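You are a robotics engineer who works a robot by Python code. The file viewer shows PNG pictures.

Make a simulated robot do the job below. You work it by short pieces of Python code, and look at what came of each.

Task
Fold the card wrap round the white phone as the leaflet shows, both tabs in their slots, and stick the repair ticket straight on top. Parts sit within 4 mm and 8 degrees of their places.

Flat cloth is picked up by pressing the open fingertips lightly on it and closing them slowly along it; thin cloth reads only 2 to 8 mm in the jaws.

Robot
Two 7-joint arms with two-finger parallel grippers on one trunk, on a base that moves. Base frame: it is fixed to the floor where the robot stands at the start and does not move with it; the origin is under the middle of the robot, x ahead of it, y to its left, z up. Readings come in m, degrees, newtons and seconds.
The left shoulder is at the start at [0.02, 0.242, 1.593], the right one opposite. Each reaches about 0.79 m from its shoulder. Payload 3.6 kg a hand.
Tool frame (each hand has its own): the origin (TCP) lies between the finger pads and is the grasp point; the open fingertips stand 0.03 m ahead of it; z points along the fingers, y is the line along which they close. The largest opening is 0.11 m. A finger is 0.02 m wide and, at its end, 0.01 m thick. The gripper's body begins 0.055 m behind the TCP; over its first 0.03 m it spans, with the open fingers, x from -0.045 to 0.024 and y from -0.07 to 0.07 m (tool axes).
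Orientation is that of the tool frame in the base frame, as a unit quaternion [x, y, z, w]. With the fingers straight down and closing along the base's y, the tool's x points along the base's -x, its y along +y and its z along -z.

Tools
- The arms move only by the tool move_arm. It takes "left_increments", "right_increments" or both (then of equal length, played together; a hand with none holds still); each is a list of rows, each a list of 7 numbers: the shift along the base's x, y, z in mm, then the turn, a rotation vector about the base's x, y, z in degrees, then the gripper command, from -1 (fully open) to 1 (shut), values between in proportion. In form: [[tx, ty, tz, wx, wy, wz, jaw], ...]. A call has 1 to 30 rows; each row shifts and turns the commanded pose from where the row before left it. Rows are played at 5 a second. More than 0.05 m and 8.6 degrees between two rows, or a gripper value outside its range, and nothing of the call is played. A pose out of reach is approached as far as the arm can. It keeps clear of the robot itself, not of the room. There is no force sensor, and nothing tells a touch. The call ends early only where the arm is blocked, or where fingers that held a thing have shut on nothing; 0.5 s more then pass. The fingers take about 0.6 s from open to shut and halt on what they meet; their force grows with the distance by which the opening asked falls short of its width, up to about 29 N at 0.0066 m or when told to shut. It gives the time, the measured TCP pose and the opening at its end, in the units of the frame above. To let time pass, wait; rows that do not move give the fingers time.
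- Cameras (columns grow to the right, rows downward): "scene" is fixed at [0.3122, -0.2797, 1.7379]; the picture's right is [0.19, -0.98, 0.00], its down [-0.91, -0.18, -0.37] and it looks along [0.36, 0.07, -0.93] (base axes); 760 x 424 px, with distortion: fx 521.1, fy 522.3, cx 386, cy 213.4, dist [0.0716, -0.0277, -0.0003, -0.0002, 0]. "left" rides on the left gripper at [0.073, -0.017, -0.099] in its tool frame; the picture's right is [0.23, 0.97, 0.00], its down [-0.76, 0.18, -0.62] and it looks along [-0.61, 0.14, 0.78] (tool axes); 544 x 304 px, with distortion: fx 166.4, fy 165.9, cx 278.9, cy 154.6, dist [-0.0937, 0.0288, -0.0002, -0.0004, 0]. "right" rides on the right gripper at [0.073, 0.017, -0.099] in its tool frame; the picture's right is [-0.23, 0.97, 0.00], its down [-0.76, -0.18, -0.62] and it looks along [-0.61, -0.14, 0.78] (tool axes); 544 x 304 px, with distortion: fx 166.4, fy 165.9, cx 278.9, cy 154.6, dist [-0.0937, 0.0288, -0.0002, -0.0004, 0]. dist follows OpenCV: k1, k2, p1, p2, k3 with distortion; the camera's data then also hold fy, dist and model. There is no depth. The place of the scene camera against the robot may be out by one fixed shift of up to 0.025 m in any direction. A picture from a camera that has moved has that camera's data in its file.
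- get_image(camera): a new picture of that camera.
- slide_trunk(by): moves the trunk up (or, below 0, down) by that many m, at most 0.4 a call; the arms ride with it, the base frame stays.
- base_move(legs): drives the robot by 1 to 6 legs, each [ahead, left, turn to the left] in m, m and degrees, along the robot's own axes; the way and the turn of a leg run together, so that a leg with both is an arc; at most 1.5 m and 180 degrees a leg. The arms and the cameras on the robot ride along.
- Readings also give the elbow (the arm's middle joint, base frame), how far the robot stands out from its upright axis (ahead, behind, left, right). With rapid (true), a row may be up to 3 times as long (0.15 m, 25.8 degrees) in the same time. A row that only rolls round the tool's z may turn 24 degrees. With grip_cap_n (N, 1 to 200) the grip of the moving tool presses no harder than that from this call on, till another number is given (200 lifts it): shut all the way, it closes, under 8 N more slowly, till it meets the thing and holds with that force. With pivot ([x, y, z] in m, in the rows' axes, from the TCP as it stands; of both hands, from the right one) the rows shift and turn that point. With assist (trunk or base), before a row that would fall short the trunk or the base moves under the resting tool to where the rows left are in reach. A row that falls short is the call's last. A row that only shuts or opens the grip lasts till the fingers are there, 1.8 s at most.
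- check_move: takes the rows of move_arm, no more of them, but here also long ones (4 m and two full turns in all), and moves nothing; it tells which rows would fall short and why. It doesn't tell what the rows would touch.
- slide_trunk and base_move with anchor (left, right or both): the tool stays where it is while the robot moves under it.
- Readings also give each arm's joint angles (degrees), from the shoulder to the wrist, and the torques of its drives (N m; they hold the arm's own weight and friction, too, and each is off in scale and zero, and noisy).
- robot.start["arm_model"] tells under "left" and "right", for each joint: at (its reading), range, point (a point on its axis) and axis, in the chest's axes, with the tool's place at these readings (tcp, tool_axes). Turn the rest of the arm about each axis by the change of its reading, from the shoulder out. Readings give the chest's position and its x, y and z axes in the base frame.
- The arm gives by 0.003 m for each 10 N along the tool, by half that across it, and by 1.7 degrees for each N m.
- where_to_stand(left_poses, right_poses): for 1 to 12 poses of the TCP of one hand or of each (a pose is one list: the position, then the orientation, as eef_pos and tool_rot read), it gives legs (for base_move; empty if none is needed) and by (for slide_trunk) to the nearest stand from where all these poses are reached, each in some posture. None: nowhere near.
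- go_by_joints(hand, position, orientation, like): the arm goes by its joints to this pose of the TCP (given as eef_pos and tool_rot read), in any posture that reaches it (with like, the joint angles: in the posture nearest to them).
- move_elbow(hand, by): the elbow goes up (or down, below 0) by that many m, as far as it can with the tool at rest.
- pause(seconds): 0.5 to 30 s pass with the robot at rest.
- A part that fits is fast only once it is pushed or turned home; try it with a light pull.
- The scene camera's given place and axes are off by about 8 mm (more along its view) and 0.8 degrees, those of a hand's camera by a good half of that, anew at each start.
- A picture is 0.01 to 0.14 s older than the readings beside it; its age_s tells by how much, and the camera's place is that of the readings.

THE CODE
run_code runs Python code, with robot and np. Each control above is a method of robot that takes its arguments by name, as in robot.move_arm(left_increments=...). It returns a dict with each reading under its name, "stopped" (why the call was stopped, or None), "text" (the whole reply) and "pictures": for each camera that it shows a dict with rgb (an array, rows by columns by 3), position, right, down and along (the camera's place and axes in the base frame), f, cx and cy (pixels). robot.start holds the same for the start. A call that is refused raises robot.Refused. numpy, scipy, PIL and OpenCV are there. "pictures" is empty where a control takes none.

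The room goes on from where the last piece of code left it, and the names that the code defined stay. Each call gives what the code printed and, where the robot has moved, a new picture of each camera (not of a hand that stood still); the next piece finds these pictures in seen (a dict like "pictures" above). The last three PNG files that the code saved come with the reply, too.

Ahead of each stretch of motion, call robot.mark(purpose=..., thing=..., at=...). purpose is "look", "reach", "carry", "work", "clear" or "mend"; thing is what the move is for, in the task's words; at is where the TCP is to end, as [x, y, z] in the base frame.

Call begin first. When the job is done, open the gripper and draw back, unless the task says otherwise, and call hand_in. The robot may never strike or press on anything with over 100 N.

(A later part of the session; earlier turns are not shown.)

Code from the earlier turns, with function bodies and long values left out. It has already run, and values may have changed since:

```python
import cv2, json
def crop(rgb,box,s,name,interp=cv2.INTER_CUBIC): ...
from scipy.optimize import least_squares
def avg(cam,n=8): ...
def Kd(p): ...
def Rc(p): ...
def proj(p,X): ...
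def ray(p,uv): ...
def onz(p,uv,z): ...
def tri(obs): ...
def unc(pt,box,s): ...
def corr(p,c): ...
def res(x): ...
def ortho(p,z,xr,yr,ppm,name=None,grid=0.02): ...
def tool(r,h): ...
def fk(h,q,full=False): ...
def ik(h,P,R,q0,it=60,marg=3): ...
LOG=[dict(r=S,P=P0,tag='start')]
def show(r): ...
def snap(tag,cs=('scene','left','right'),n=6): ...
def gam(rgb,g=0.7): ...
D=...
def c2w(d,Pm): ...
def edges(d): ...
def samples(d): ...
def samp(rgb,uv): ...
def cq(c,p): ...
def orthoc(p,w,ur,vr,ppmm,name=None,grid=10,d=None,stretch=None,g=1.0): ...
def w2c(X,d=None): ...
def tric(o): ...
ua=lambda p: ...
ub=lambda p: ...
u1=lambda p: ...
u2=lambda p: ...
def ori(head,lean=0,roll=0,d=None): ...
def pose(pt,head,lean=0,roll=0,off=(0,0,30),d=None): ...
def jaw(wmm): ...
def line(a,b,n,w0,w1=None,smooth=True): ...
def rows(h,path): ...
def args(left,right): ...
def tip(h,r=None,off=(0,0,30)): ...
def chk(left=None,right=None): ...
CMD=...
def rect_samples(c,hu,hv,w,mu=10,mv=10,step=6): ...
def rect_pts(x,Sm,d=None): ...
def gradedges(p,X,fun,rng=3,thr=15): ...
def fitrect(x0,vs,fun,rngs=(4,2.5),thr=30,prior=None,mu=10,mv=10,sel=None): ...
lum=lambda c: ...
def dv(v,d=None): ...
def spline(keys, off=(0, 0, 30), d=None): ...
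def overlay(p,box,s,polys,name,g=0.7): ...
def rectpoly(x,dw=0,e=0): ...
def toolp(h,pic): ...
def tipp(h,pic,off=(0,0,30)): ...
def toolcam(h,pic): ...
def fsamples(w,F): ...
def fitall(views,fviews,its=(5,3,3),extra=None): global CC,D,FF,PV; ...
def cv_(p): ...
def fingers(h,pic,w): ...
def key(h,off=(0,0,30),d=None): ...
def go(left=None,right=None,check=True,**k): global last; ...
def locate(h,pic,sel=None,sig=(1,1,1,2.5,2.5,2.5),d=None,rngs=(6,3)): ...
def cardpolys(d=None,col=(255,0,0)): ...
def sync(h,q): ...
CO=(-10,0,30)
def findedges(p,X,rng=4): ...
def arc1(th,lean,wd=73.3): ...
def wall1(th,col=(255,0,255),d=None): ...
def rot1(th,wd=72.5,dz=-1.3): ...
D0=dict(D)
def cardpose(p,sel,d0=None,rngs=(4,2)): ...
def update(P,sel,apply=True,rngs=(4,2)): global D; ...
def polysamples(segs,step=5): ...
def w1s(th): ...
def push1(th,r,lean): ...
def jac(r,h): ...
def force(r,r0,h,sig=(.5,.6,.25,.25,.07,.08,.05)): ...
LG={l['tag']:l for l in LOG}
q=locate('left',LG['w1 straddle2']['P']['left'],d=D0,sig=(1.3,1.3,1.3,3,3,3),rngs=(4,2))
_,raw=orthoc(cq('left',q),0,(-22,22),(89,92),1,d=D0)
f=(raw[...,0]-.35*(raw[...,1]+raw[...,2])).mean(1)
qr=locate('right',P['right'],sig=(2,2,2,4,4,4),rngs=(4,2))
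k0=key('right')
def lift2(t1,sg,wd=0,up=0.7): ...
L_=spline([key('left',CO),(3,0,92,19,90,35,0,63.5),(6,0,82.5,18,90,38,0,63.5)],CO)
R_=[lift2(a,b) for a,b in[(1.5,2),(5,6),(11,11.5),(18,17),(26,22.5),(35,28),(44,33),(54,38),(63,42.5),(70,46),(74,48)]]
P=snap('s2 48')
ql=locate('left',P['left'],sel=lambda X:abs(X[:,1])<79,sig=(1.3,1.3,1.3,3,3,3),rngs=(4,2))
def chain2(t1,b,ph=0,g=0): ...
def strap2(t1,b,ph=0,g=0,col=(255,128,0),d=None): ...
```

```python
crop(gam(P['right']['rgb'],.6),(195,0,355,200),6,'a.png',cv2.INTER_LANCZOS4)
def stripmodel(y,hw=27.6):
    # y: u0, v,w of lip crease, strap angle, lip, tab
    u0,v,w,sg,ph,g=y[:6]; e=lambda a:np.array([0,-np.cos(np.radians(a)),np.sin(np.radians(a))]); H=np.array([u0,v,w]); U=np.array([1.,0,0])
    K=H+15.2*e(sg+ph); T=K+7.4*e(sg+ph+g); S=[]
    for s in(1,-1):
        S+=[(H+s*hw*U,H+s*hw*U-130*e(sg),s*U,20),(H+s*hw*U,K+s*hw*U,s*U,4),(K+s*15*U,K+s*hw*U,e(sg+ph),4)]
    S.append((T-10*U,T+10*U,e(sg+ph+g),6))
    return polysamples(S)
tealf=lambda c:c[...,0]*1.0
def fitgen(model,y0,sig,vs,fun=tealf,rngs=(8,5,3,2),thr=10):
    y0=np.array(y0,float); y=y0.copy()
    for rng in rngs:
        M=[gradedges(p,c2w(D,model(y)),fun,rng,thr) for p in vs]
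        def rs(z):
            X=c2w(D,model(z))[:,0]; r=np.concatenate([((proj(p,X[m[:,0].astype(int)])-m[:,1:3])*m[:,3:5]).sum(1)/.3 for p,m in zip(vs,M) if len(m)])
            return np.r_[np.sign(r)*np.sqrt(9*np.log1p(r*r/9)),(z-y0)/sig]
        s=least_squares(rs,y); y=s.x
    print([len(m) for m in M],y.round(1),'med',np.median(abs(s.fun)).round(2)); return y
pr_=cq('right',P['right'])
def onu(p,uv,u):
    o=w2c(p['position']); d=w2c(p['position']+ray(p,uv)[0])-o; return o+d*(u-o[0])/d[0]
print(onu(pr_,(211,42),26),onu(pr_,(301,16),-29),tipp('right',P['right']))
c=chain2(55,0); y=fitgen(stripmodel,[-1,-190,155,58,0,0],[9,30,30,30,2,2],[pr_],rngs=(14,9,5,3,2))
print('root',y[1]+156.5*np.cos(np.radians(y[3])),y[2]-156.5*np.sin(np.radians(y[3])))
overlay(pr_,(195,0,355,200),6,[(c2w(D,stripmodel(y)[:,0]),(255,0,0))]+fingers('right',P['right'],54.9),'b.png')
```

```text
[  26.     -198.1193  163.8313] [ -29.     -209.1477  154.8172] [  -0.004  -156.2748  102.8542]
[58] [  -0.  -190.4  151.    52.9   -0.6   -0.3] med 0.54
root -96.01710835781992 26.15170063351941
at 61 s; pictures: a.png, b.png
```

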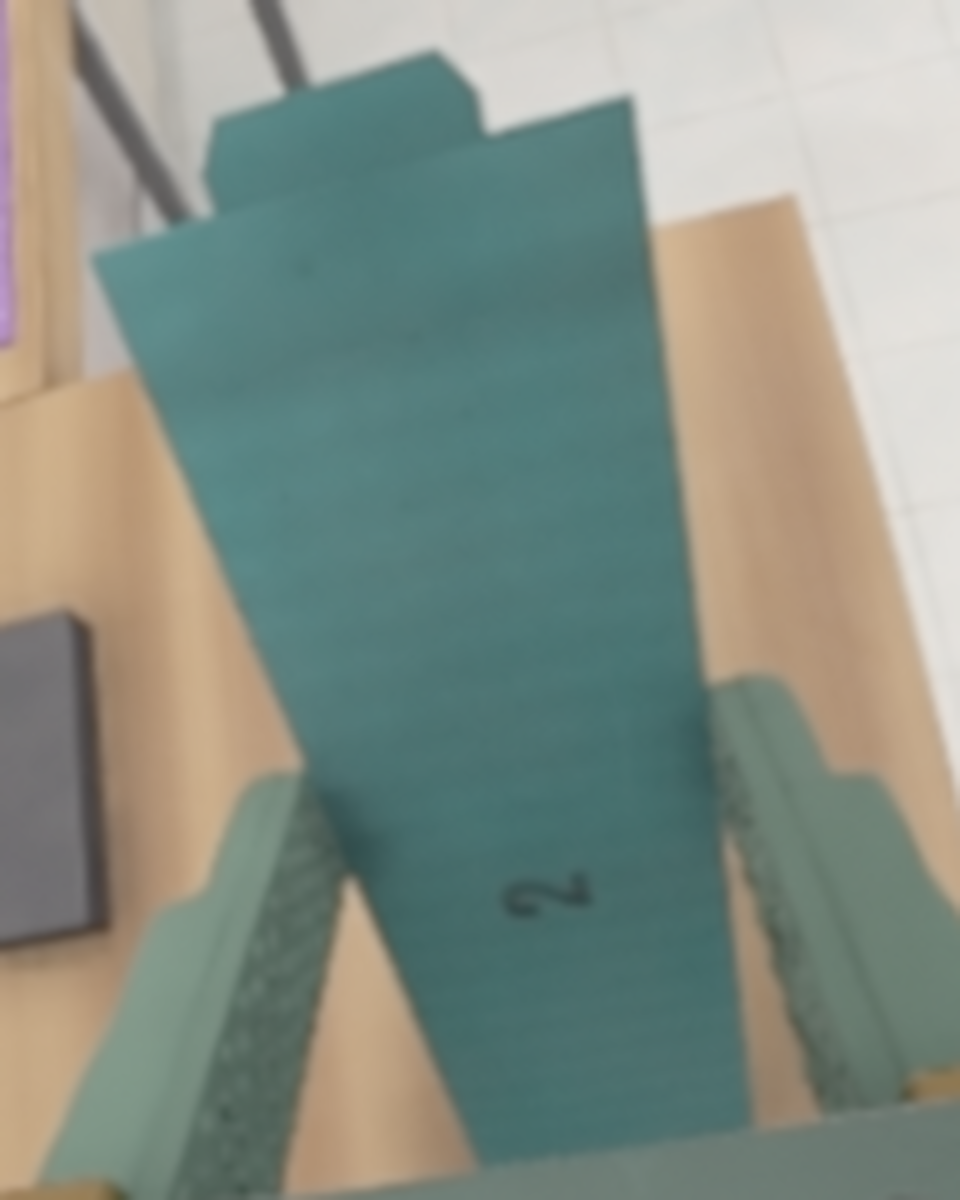

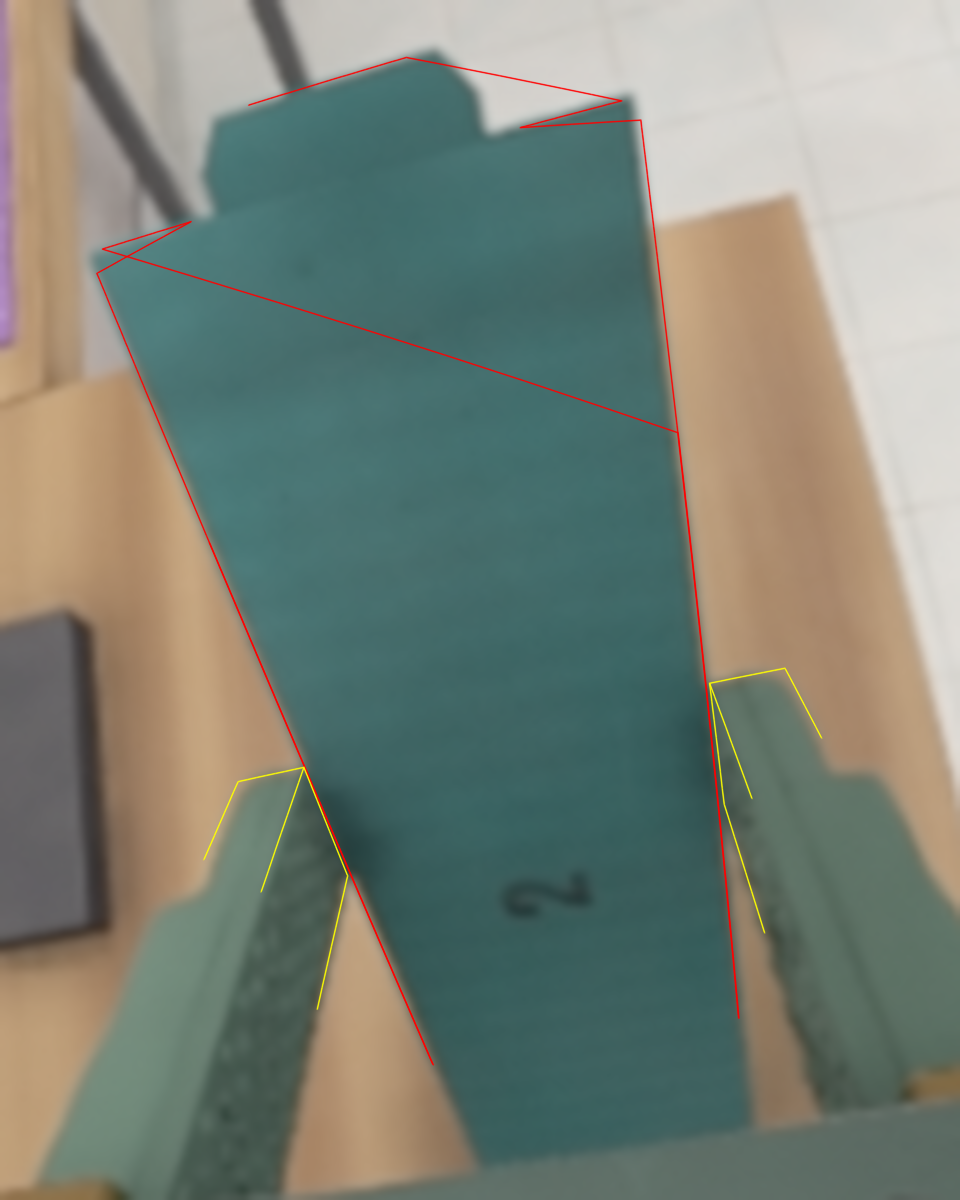

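```python
k1=key('right',(0,0,29.3)); print(np.round(k1,1))
rr=np.linspace(6,89,400); A_=20.; am=np.sqrt(2*A_/np.tan(np.radians(rr)))/2; bm=np.sqrt(2*A_*np.tan(np.radians(rr)))/2; sl=np.r_[0,np.cumsum(np.hypot(np.diff(am),np.diff(bm)))]
def piv2(t1,sg,lean,wd=0):
    rho=sg+lean; a=np.radians(t1); s=np.radians(sg); L=97+np.interp(rho,rr,sl)
    return pose((1.5,-78.2-29.5*np.cos(a)-L*np.cos(s),0.7+29.5*np.sin(a)+L*np.sin(s)),-90,lean,off=(10-np.interp(rho,rr,am),0,30-np.interp(rho,rr,bm)))+(wd,)
print(w2c(piv2(52,52.5,-48)[0]),w2c(CMD['right'][0]))
R_=[piv2(*a) for a in[(58,56,-46.5),(65,61,-44),(73,66.5,-41),(81,72,-38),(89,77.5,-35),(97,83,-32),(104,88,-29),(109,92,-27),(111,94,-26)]]
chk(right=R_)
```

```text
[   0.     2.3 -156.   101.4  -89.7  -48.    -0.     0. ]
[   1.5    -133.7149  120.1068] [   2.195  -134.2297  121.0373]
every row is in reach
at 61 s; pictures: scene
```

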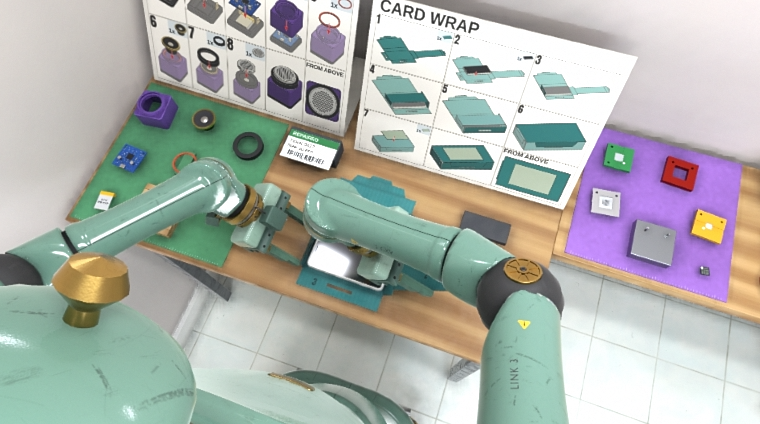

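```python
robot.mark(purpose='work',thing='card wrap flap 2',at=R_[-1][0].tolist())
go([CMD['left']+(63.5,)],R_)
P=snap('s2 94')
update(P,lambda X:(abs(X[:,1])<79))
ql=locate('left',P['left'],sel=lambda X:abs(X[:,1])<79,sig=(1.3,1.3,1.3,3,3,3),rngs=(4,2)); print(tipp('left',ql,CO),tipp('left',P['left'],CO))
overlay(cq('left',ql),(190,90,420,200),6.5,wall1(85)+strap2(111,-17)+fingers('left',ql,63.5),'a.png',0.55)
overlay(cq('right',P['right']),(120,60,460,260),4,strap2(111,-17)+fingers('right',P['right'],54.9),'b.png',.6)
overlay(cq('scene',P['scene']),(270,170,470,320),7,strap2(111,-17),'c.png',1)
```

```text
t 63.2 []
  left tip [ 1.1 89.2 12.5] err [-0.   3.8  0.7] [ 0.3 -0.5  0.3] w 0.0631 
     q [18.2, 32.1, -42.0, 87.4, 89.8, -71.7, -49.0] tau [8.91, 2.61, 2.99, 5.68, 0.72, 0.42, 0.06]
  right tip [ -0.9 -54.2 128.4] err [-2.4  1.1  2.1] [-0.3  0.1  0.1] w 0.0549 
     q [56.8, -1.4, -82.8, 79.1, 160.1, 156.4, 99.8] tau [11.67, -3.56, 4.6, 2.25, -0.35, -0.41, -0.07]
card: n 57 res 0.09 moved [-0.8 -0.2  0. ] yaw -0.22
left n 52 e [ 0.2 -0.7  1.6  0.5  1.6  3.7] rms 0.55 tip [ 1.2 78.  11. ]
[ 1.2486 70.1628 17.184 ] [ 1.2492 71.5738 18.0974]
at 63 s; pictures: scene, right, a.png, b.png, c.png
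```

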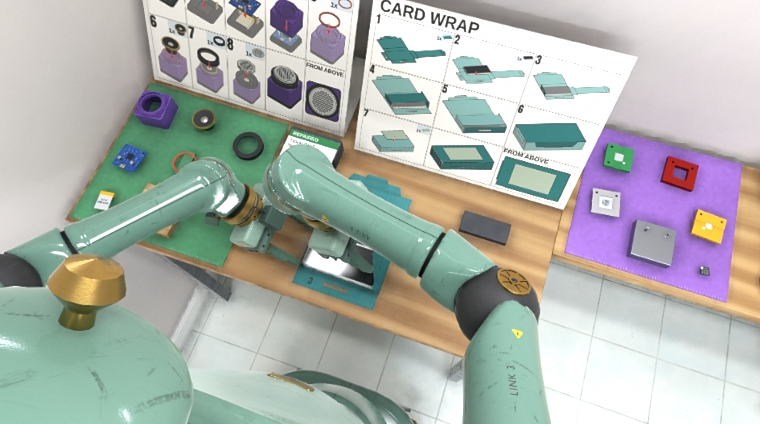

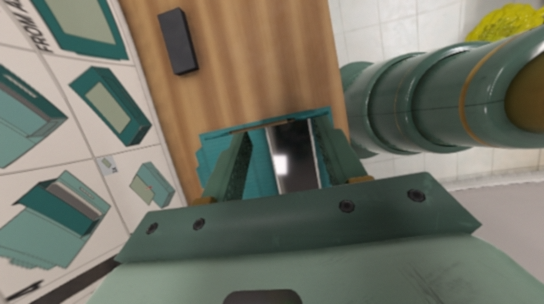

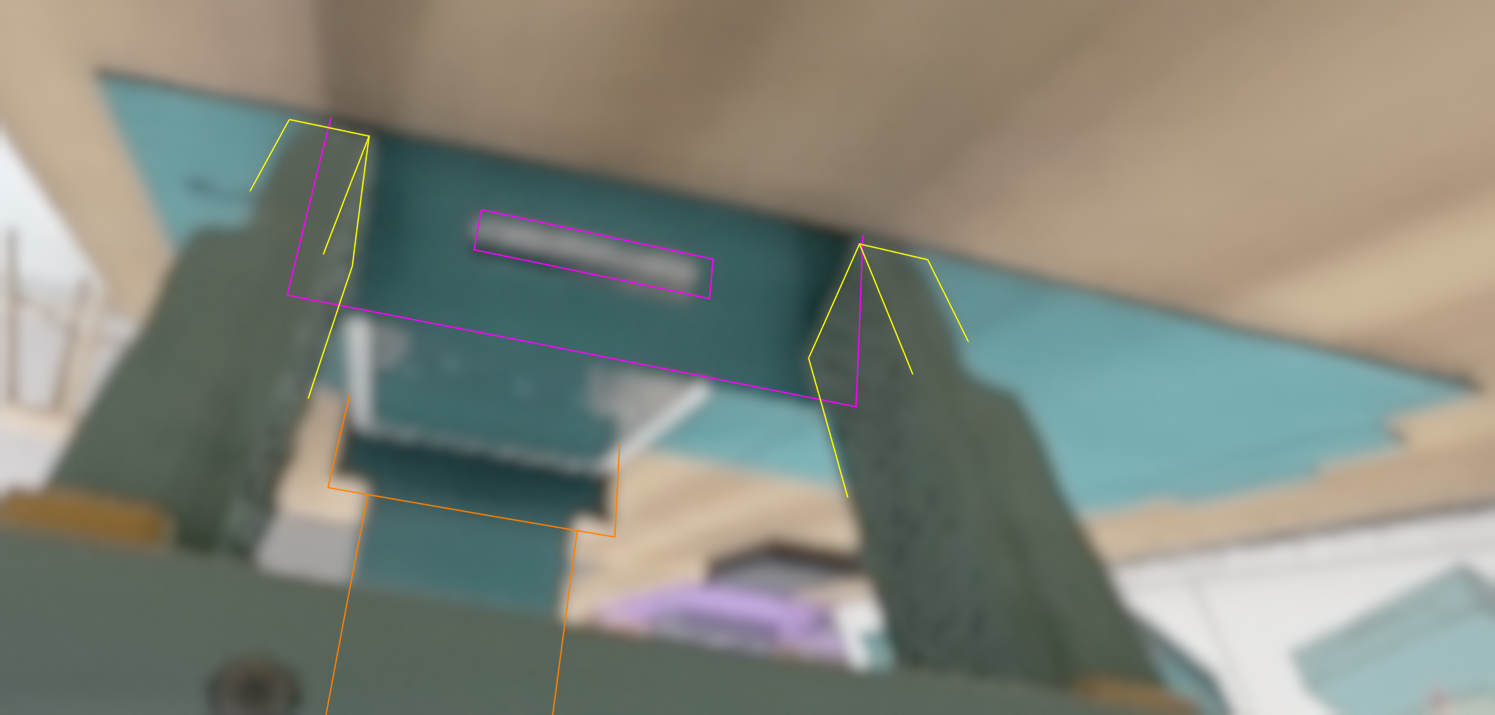

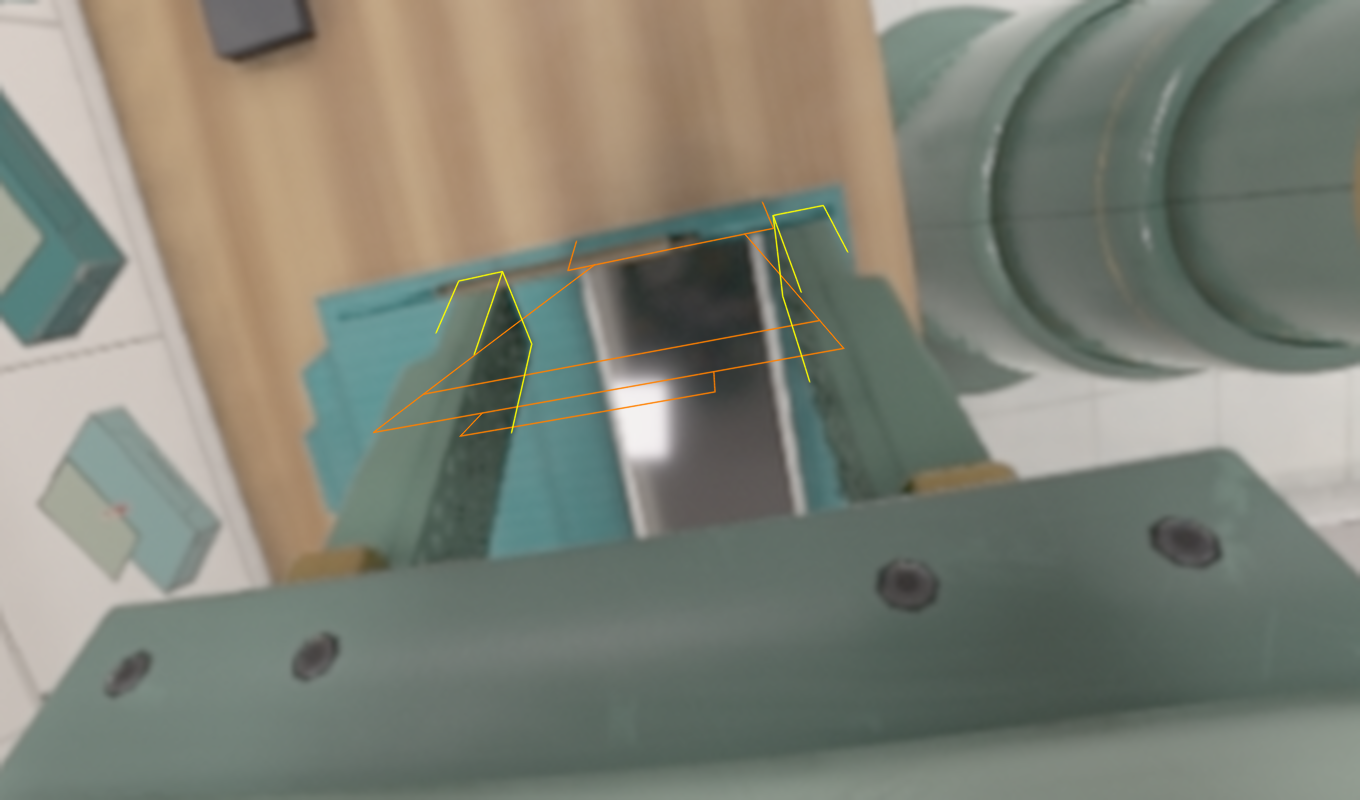

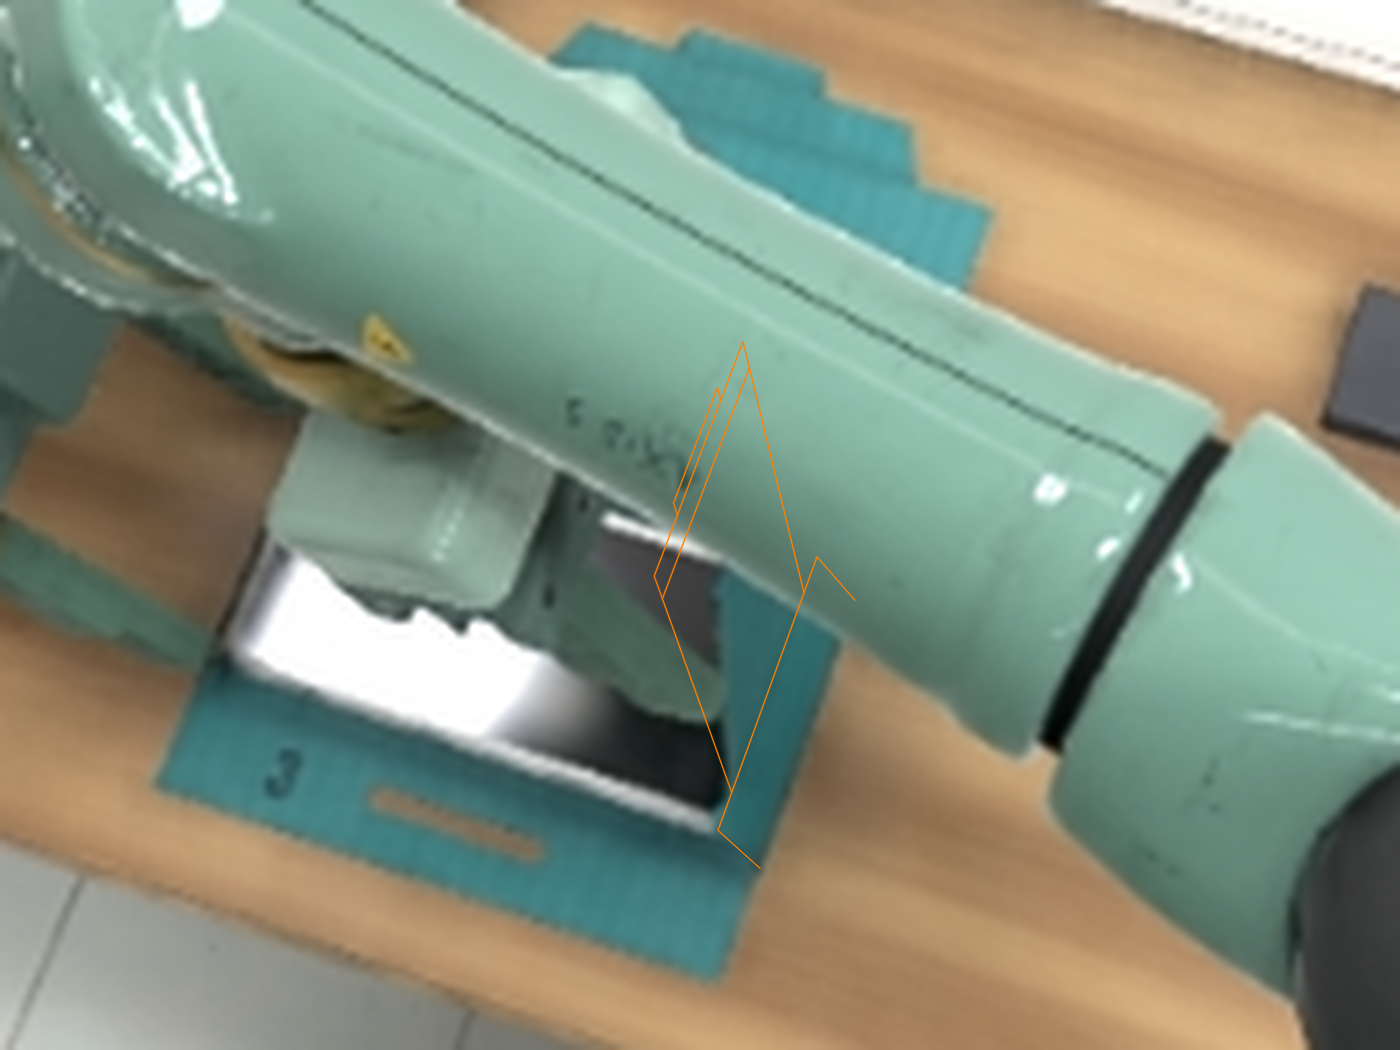

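```python
robot.mark(purpose='reach',thing='card wrap flap 2',at=pose((0,-180,112),-90,70)[0].tolist())
k=key('right'); kl=key('left',CO); print(np.round(k,1),np.round(kl,1))
R_=spline([k,(1,1.5,-66,127,-90,-25,0,80),(3,1.5,-90,136,-90,-15,0,80),(8,1.5,-165,138,-90,22,0,80),(13,1.5,-192,122,-90,60,0,80),(15,1.5,-192,114,-90,70,0,80)])
L_=spline([kl,(1,kl[1],kl[2]+2,kl[3],90,38,0,63.5),(3,0,80,18,90,38,0,63.5)],CO)
go(L_,R_)
P=snap('s2 behind')
update(P,lambda X:(abs(X[:,1])<79))
ql=locate('left',P['left'],sel=lambda X:abs(X[:,1])<79,sig=(1.3,1.3,1.3,3,3,3),rngs=(4,2)); print(tipp('left',ql,CO),tipp('left',P['left'],CO))
qr=locate('right',P['right'],sel=lambda X:abs(X[:,1])<79,sig=(1.3,1.3,1.3,3,3,3),rngs=(4,2)); print(tipp('right',P['right']))
overlay(cq('left',ql),(190,90,420,200),6.5,wall1(78)+strap2(51,-2)+fingers('left',ql,63.5),'a.png',0.55)
overlay(cq('right',qr),(120,20,460,220),4,strap2(51,-2)+fingers('right',qr,80),'b.png',.6)
overlay(cq('scene',P['scene']),(270,170,470,320),7,strap2(51,-2),'c.png',1)
```

```text
[  0.    1.3 -63.2 126.2 -90.2 -26.    0.    0. ] [ 0.   1.1 69.4 18.  90.2 38.   0.  63.5]
t 66.6 []
  left tip [-0.3 90.3 11.9] err [-0.6  2.4  0.1] [ 0.1 -0.4  0.6] w 0.0633 
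     q [17.7, 33.5, -41.4, 87.9, 90.9, -71.6, -49.9] tau [9.36, 3.81, 3.85, 5.3, 0.5, 0.42, 0.0]
  right tip [   0.7 -190.8  113.7] err [-0.9  1.2 -0.5] [ 0.4  0.1 -0.2] w 0.0794 
     q [13.7, -6.2, 31.4, 83.1, 163.7, 162.4, 5.6] tau [9.23, 1.57, -0.94, 5.32, 0.61, 0.78, -0.01]
card: n 94 res 0.09 moved [-0.7 -0.3  0. ] yaw -0.19
left n 47 e [ 1.5 -0.6  2.2  1.2  1.5  2.9] rms 0.57 tip [-0.1 87.5 10.3]
[-0.0188 79.5787 16.4325] [-1.4284 81.3915 17.5606]
right n 73 e [-1.4 -2.   0.5  1.2 -2.1 -5.5] rms 0.72 tip [   0.7 -188.5  111.4]
[   0.0585 -189.5476  113.1483]
at 67 s; pictures: scene, right, left, a.png, b.png, c.png
```

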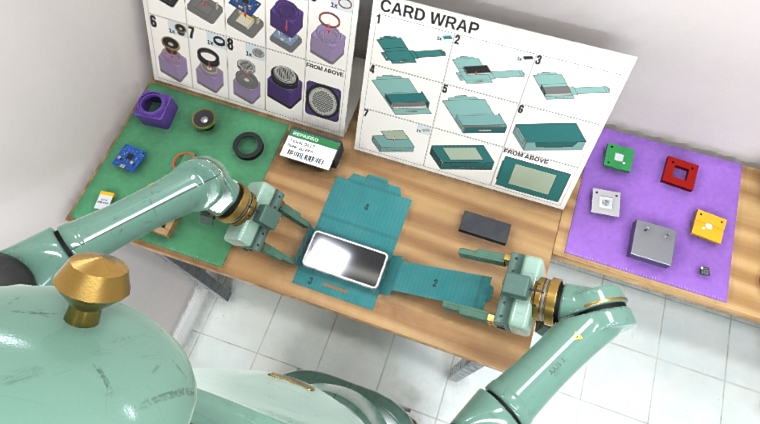

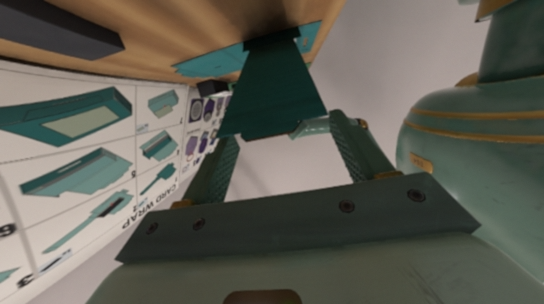

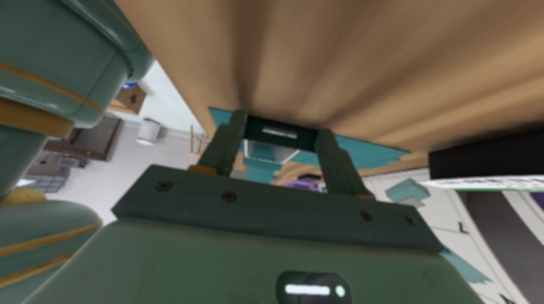

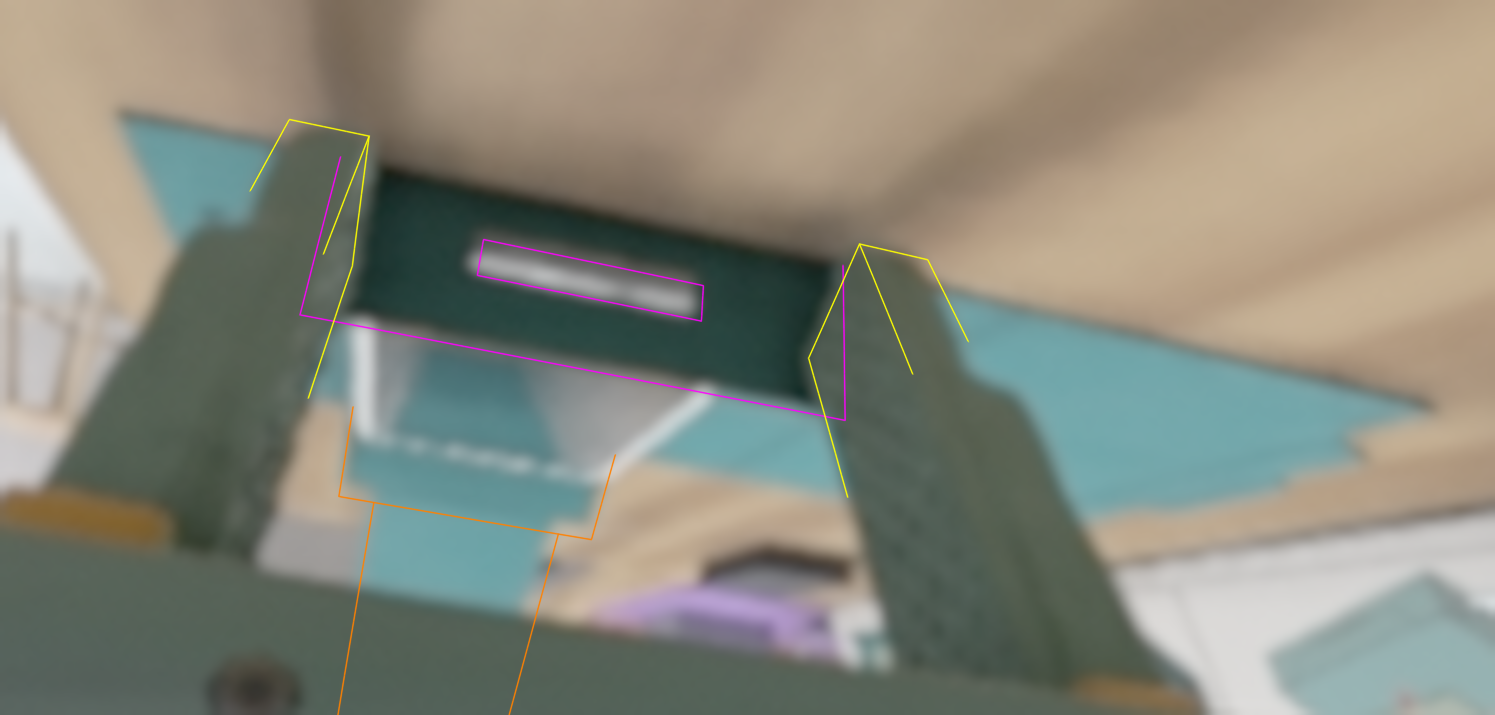

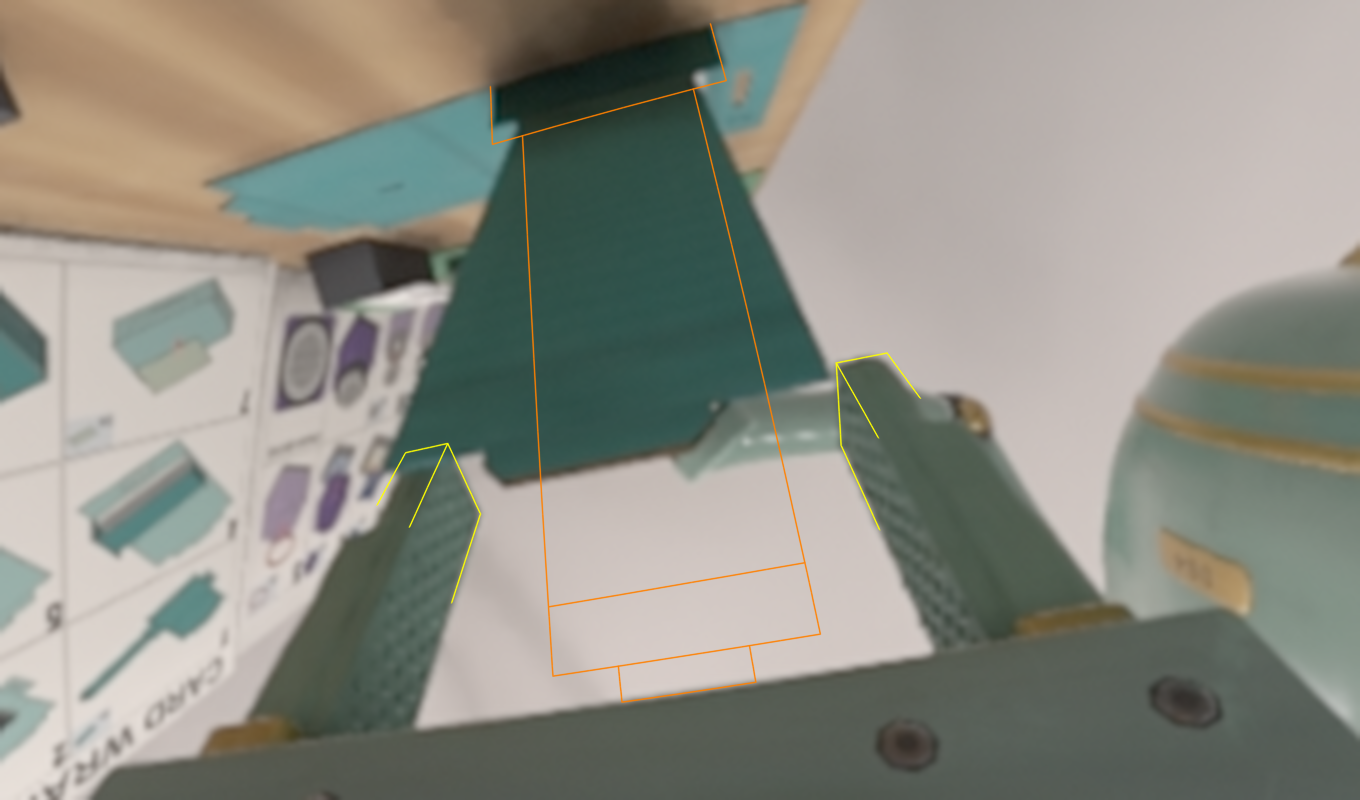

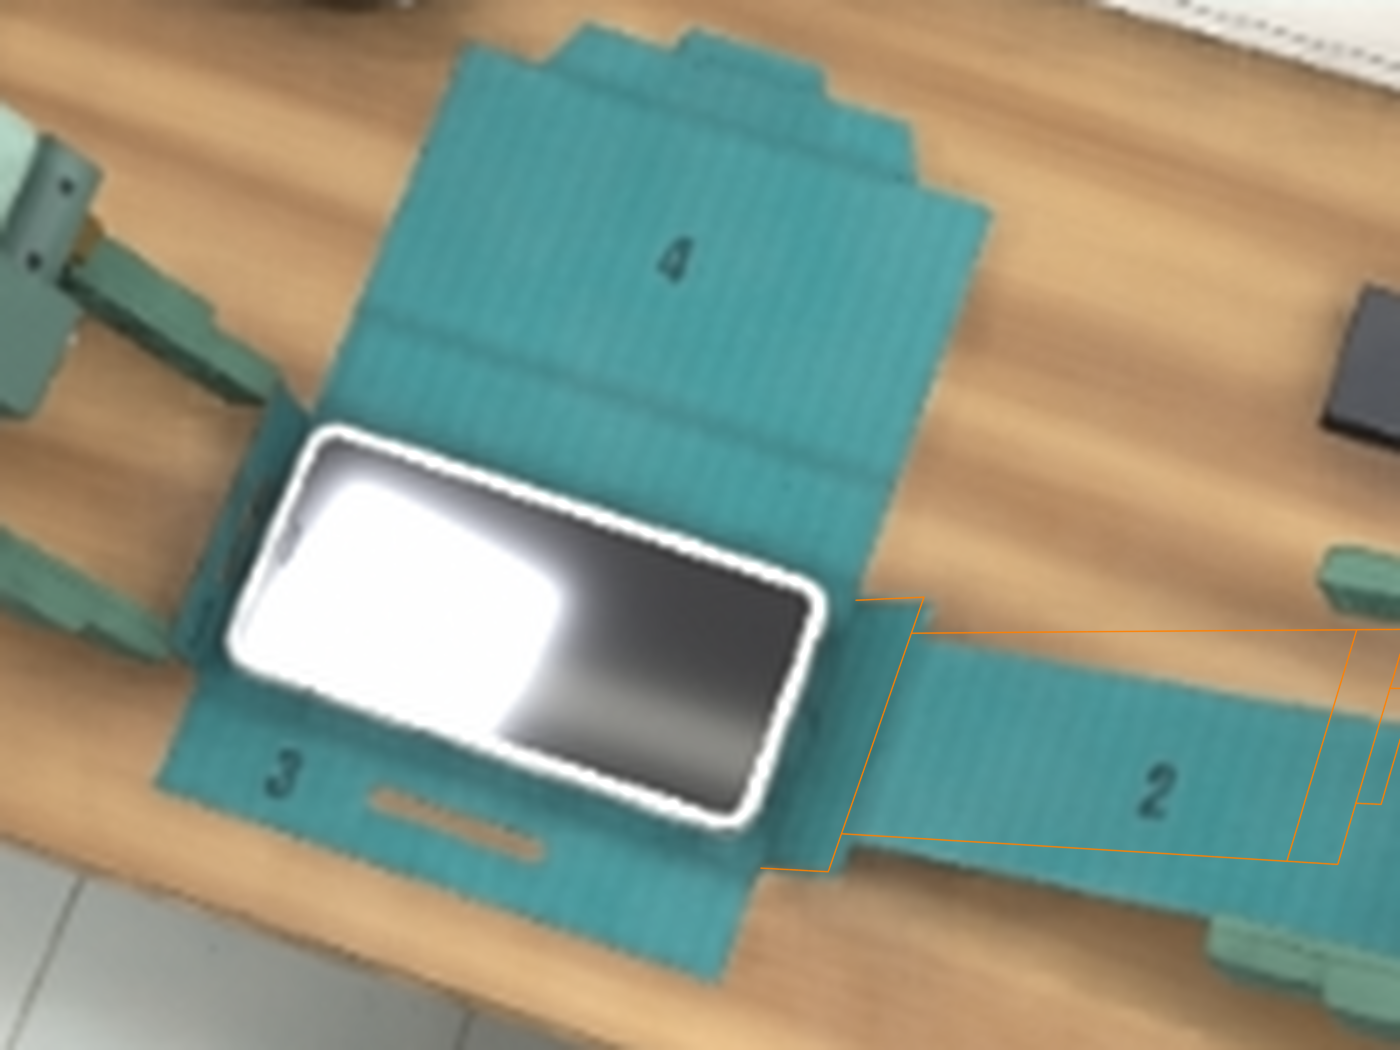

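```python
y=fitgen(stripmodel,[0,-246,75,21,0,0],[9,30,30,30,5,5],[cq('right',qr)],rngs=(12,8,5,3,2))
print('root',y[1]+156.5*np.cos(np.radians(y[3])),y[2]-156.5*np.sin(np.radians(y[3])))
overlay(cq('right',qr),(180,20,380,170),6,strap2(41,-20),'b.png',.6)
def sweep2(t1,sg,lean,gap=0,L=135,wd=32,u=0):
    a=np.radians(t1); s=np.radians(sg); off=(-10,0,30)
    if sg>180-lean: off=(10,0,30); L-=20
    n=0.7+gap
    return pose((u,-78.2-29.5*np.cos(a)-L*np.cos(s)-n*np.sin(s),-0.7+29.5*np.sin(a)+L*np.sin(s)-n*np.cos(s)),-90,lean,off=off)+(wd,)
sync('right',qr)
k=key('right',CO); print(np.round(k,1))
t=sweep2(41,21,62,9); c=w2c(t[0]+t[1]@np.array(CO)/1000); print(c)
R1=spline([k,(2,0,-213,108,-90,66,0,80),(6,*c,-90,62,0,80)],CO)+[t]
R2=[sweep2(*a) for a in[(42,23,62,3),(44,29,62),(48,39,62),(53,50,62),(58,62,61),(63,74,60),(68,86,58),(73,98,55),(77,110,51),(80,122,46),(82,133,41),(84,143,36),(85,152,31),(86,159,27),(87,163,25)]]
chk(right=R1+R2)
```

```text
[28] [   1.8 -228.8   75.4   26.6   -5.4    0. ] med 0.63
root -88.87454400196128 5.377845291828862
[   0.     0.7 -185.1  120.8  -90.    70.    -0.    80. ]
[  -0.     -229.9735   57.9777]
right hand would fall short: row 12, 13, 14, 15, 16, 17, 18, 19, 20, 21, 22 (row 12: the arm would meet the robot's body; short by 0.018 m and 1.0 degrees; another posture of the arm reaches the last pose; with assist the robot looks for a place from which the rows are in reach)
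at 67 s; pictures: scene, b.png
```

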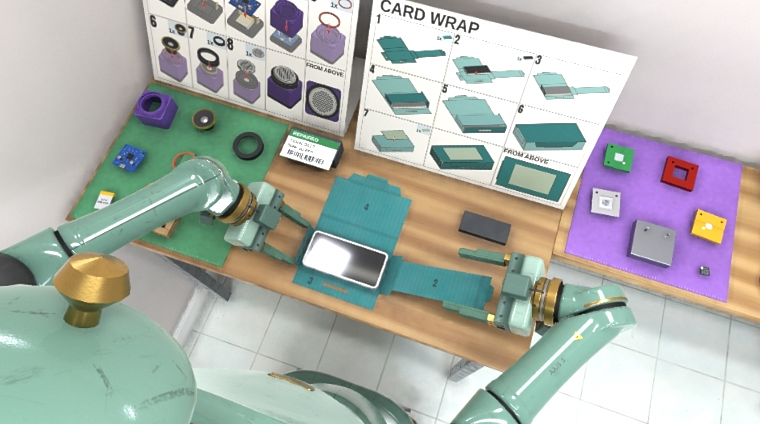

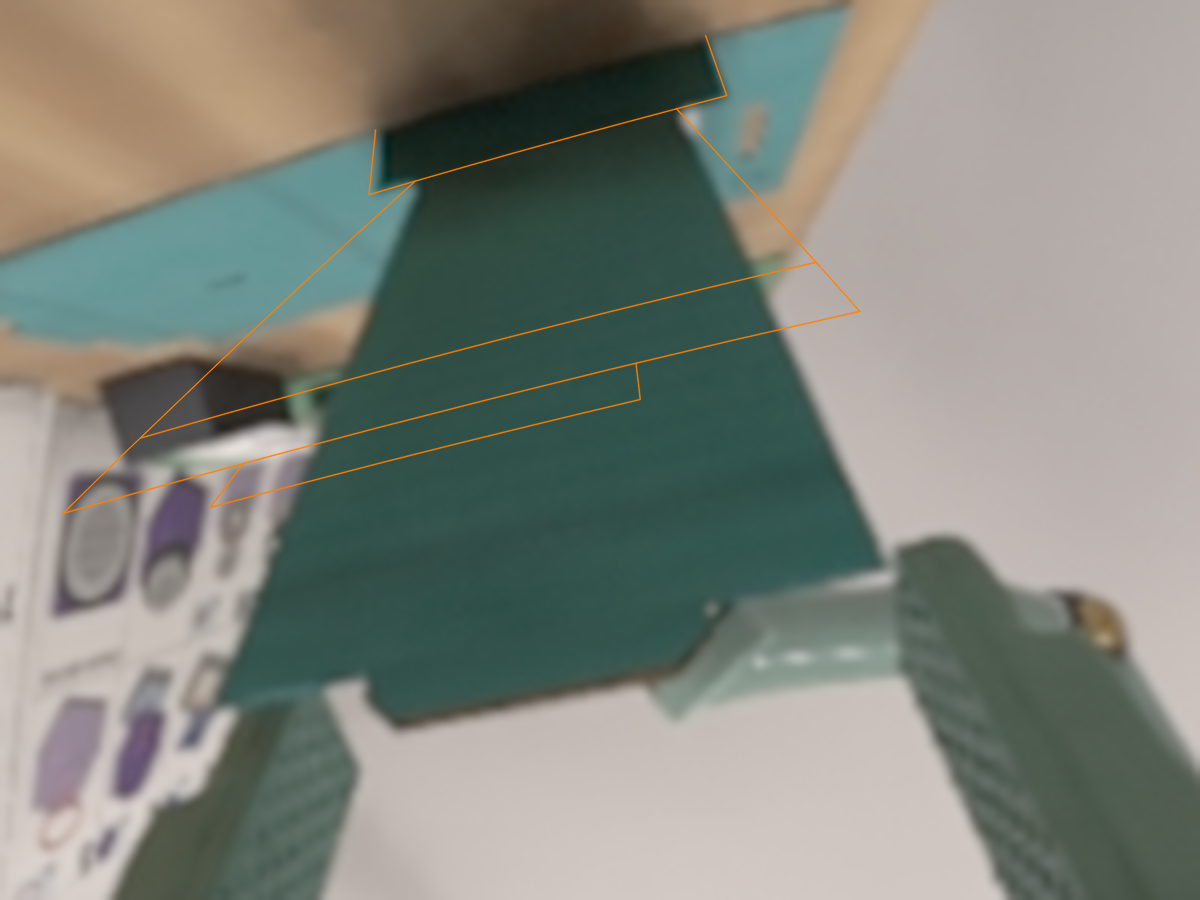

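```python
def chainmodel(y):
    c=chain2(*y[1:5]); return stripmodel([y[0],*c[2],y[1]+y[2],y[3],y[4]])
y=fitgen(chainmodel,[0,41,-12,0,0],[3,2,9,2,2],[cq('right',qr)],rngs=(8,5,3,2))
def sweep2(t1,sg,lean,L=135,gap=0,wd=32,u=0):
    a=np.radians(t1); s=np.radians(sg); off=(-10,0,30)
    if sg<90-lean: off=(-10,0,30-(171.7-L)); L=171.7
    if sg>180-lean: off=(10,0,30); L-=20
    n=0.7+gap
    return pose((u,-78.2-29.5*np.cos(a)-L*np.cos(s)-n*np.sin(s),-0.7+29.5*np.sin(a)+L*np.sin(s)-n*np.cos(s)),-90,lean,off=off)+(wd,)
t=sweep2(41,29,55,135,7); c=w2c(t[0]+t[1]@np.array(CO)/1000); print(c)
R1=spline([k,(2,0,-206,110,-90,64,0,80),(6,*c,-90,55,0,80)],CO)+[t]
R2=[sweep2(*a) for a in[(42,30,54,135,2),(44,35,52),(48,44,47),(53,54,40),(58,65,32),(63,76,24),(68,88,16,133),(73,100,9,130),(77,112,4,127),(80,124,1,124),(82,135,0,122),(84,145,0,120),(85,153,0,119),(86,160,0,118),(87,164,0,118)]]
chk(right=R1+R2+[sweep2(89,172,0,118),sweep2(90,181,0,118)])
```

```text
[60] [ -1.   42.2 -14.9  -1.6   1.9] med 0.46
[   0.     -224.3063   74.1107]
right hand would fall short: row 18 (row 18: the arm would meet the robot's body; short by 0.011 m and 0.0 degrees; another posture of the arm reaches the last pose; with assist the robot looks for a place from which the rows are in reach)
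at 67 s; pictures: scene
```

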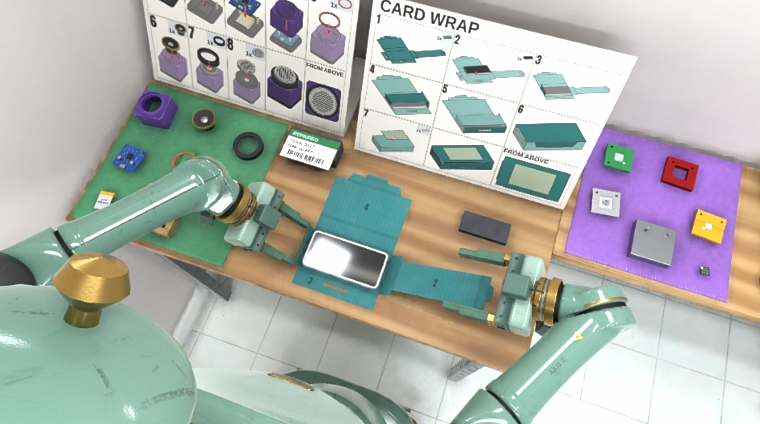

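```python
t=sweep2(42,27,55,135,7); c=w2c(t[0]+t[1]@np.array(CO)/1000); print(c)
R1=spline([k,(2,0,-207,108,-90,64,0,80),(6,*c,-90,55,0,80)],CO)+[t]
R2=[sweep2(*a) for a in[(42,28,54,135,2),(44,34,52),(48,43,47),(53,53,39),(58,63,31),(63,73,23),(67,83,15,133),(71,93,7,130),(75,103,1,127),(78,112,-2,124),(80,121,-4,122),(82,130,-5,120),(83,138,-5,119),(84,146,-4,118),(85,153,-3,118),(86,159,-1,118),(87,163,0,118)]]
chk(right=R1+R2+[sweep2(89,172,0,118),sweep2(90,181,0,118)])
print([np.round(w2c(p+R@[0,0,.03])[1:]).tolist() for p,R,w in R1+R2])
```

```text
[  -0.     -226.5414   69.0785]
right hand would fall short: row 21 (row 21: the arm would meet the robot's body; short by 0.008 m and 0.0 degrees; another posture of the arm reaches the last pose; with assist the robot looks for a place from which the rows are in reach)
[[-201.0, 106.0], [-211.0, 99.0], [-219.0, 91.0], [-225.0, 82.0], [-230.0, 72.0], [-232.0, 61.0], [-232.0, 61.0], [-229.0, 68.0], [-219.0, 85.0], [-204.0, 105.0], [-186.0, 124.0], [-164.0, 139.0], [-141.0, 151.0], [-116.0, 156.0], [-92.0, 156.0], [-68.0, 152.0], [-49.0, 144.0], [-31.0, 134.0], [-16.0, 122.0], [-4.0, 110.0], [6.0, 96.0], [14.0, 83.0], [20.0, 72.0], [23.0, 64.0]]
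at 67 s; pictures: scene
```

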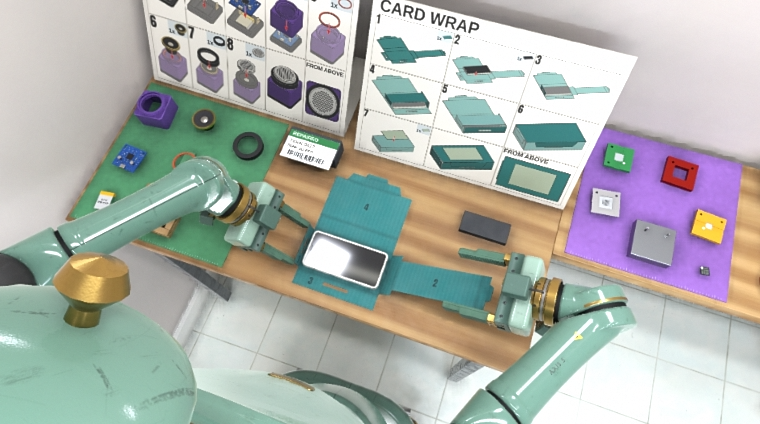

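```python
robot.mark(purpose='work',thing='card wrap flap 2',at=sweep2(90,181,0,118)[0].tolist())
go(right=R1+R2[:9])
P=snap('s2 103')
update(P,lambda X:(abs(X[:,1])<79))
qr=locate('right',P['right'],sel=lambda X:abs(X[:,1])<79,sig=(1.3,1.3,1.3,3,3,3),rngs=(4,2)); print(tipp('right',P['right']))
overlay(cq('right',qr),(120,20,460,220),4,strap2(75,28)+fingers('right',qr,32),'b.png',.6)
overlay(cq('scene',P['scene']),(270,170,470,320),7,strap2(75,28),'c.png',1)
chk(right=R2[9:]+[sweep2(89,172,0,118),sweep2(90,181,0,118)])
```

```text
t 70.9 []
  right tip [ -0.7 -69.2 156.3] err [-0.7 -1.1  4.8] [-0.3  0.1 -0.1] w 0.032 
     q [32.7, 4.9, -46.4, 103.4, 133.3, 164.7, 70.9] tau [11.08, -2.83, 2.9, 4.84, -0.02, 0.0, -0.09]
card: n 54 res 0.05 moved [-0.9 -0.3  0. ] yaw -0.18
right n 66 e [-0.1 -0.9  1.7 -1.5 -2.9  0.2] rms 0.41 tip [ -0.6 -69.5 153.8]
[ -0.2806 -69.7833 155.8564]
every row is in reach
at 71 s; pictures: scene, right, b.png, c.png
```

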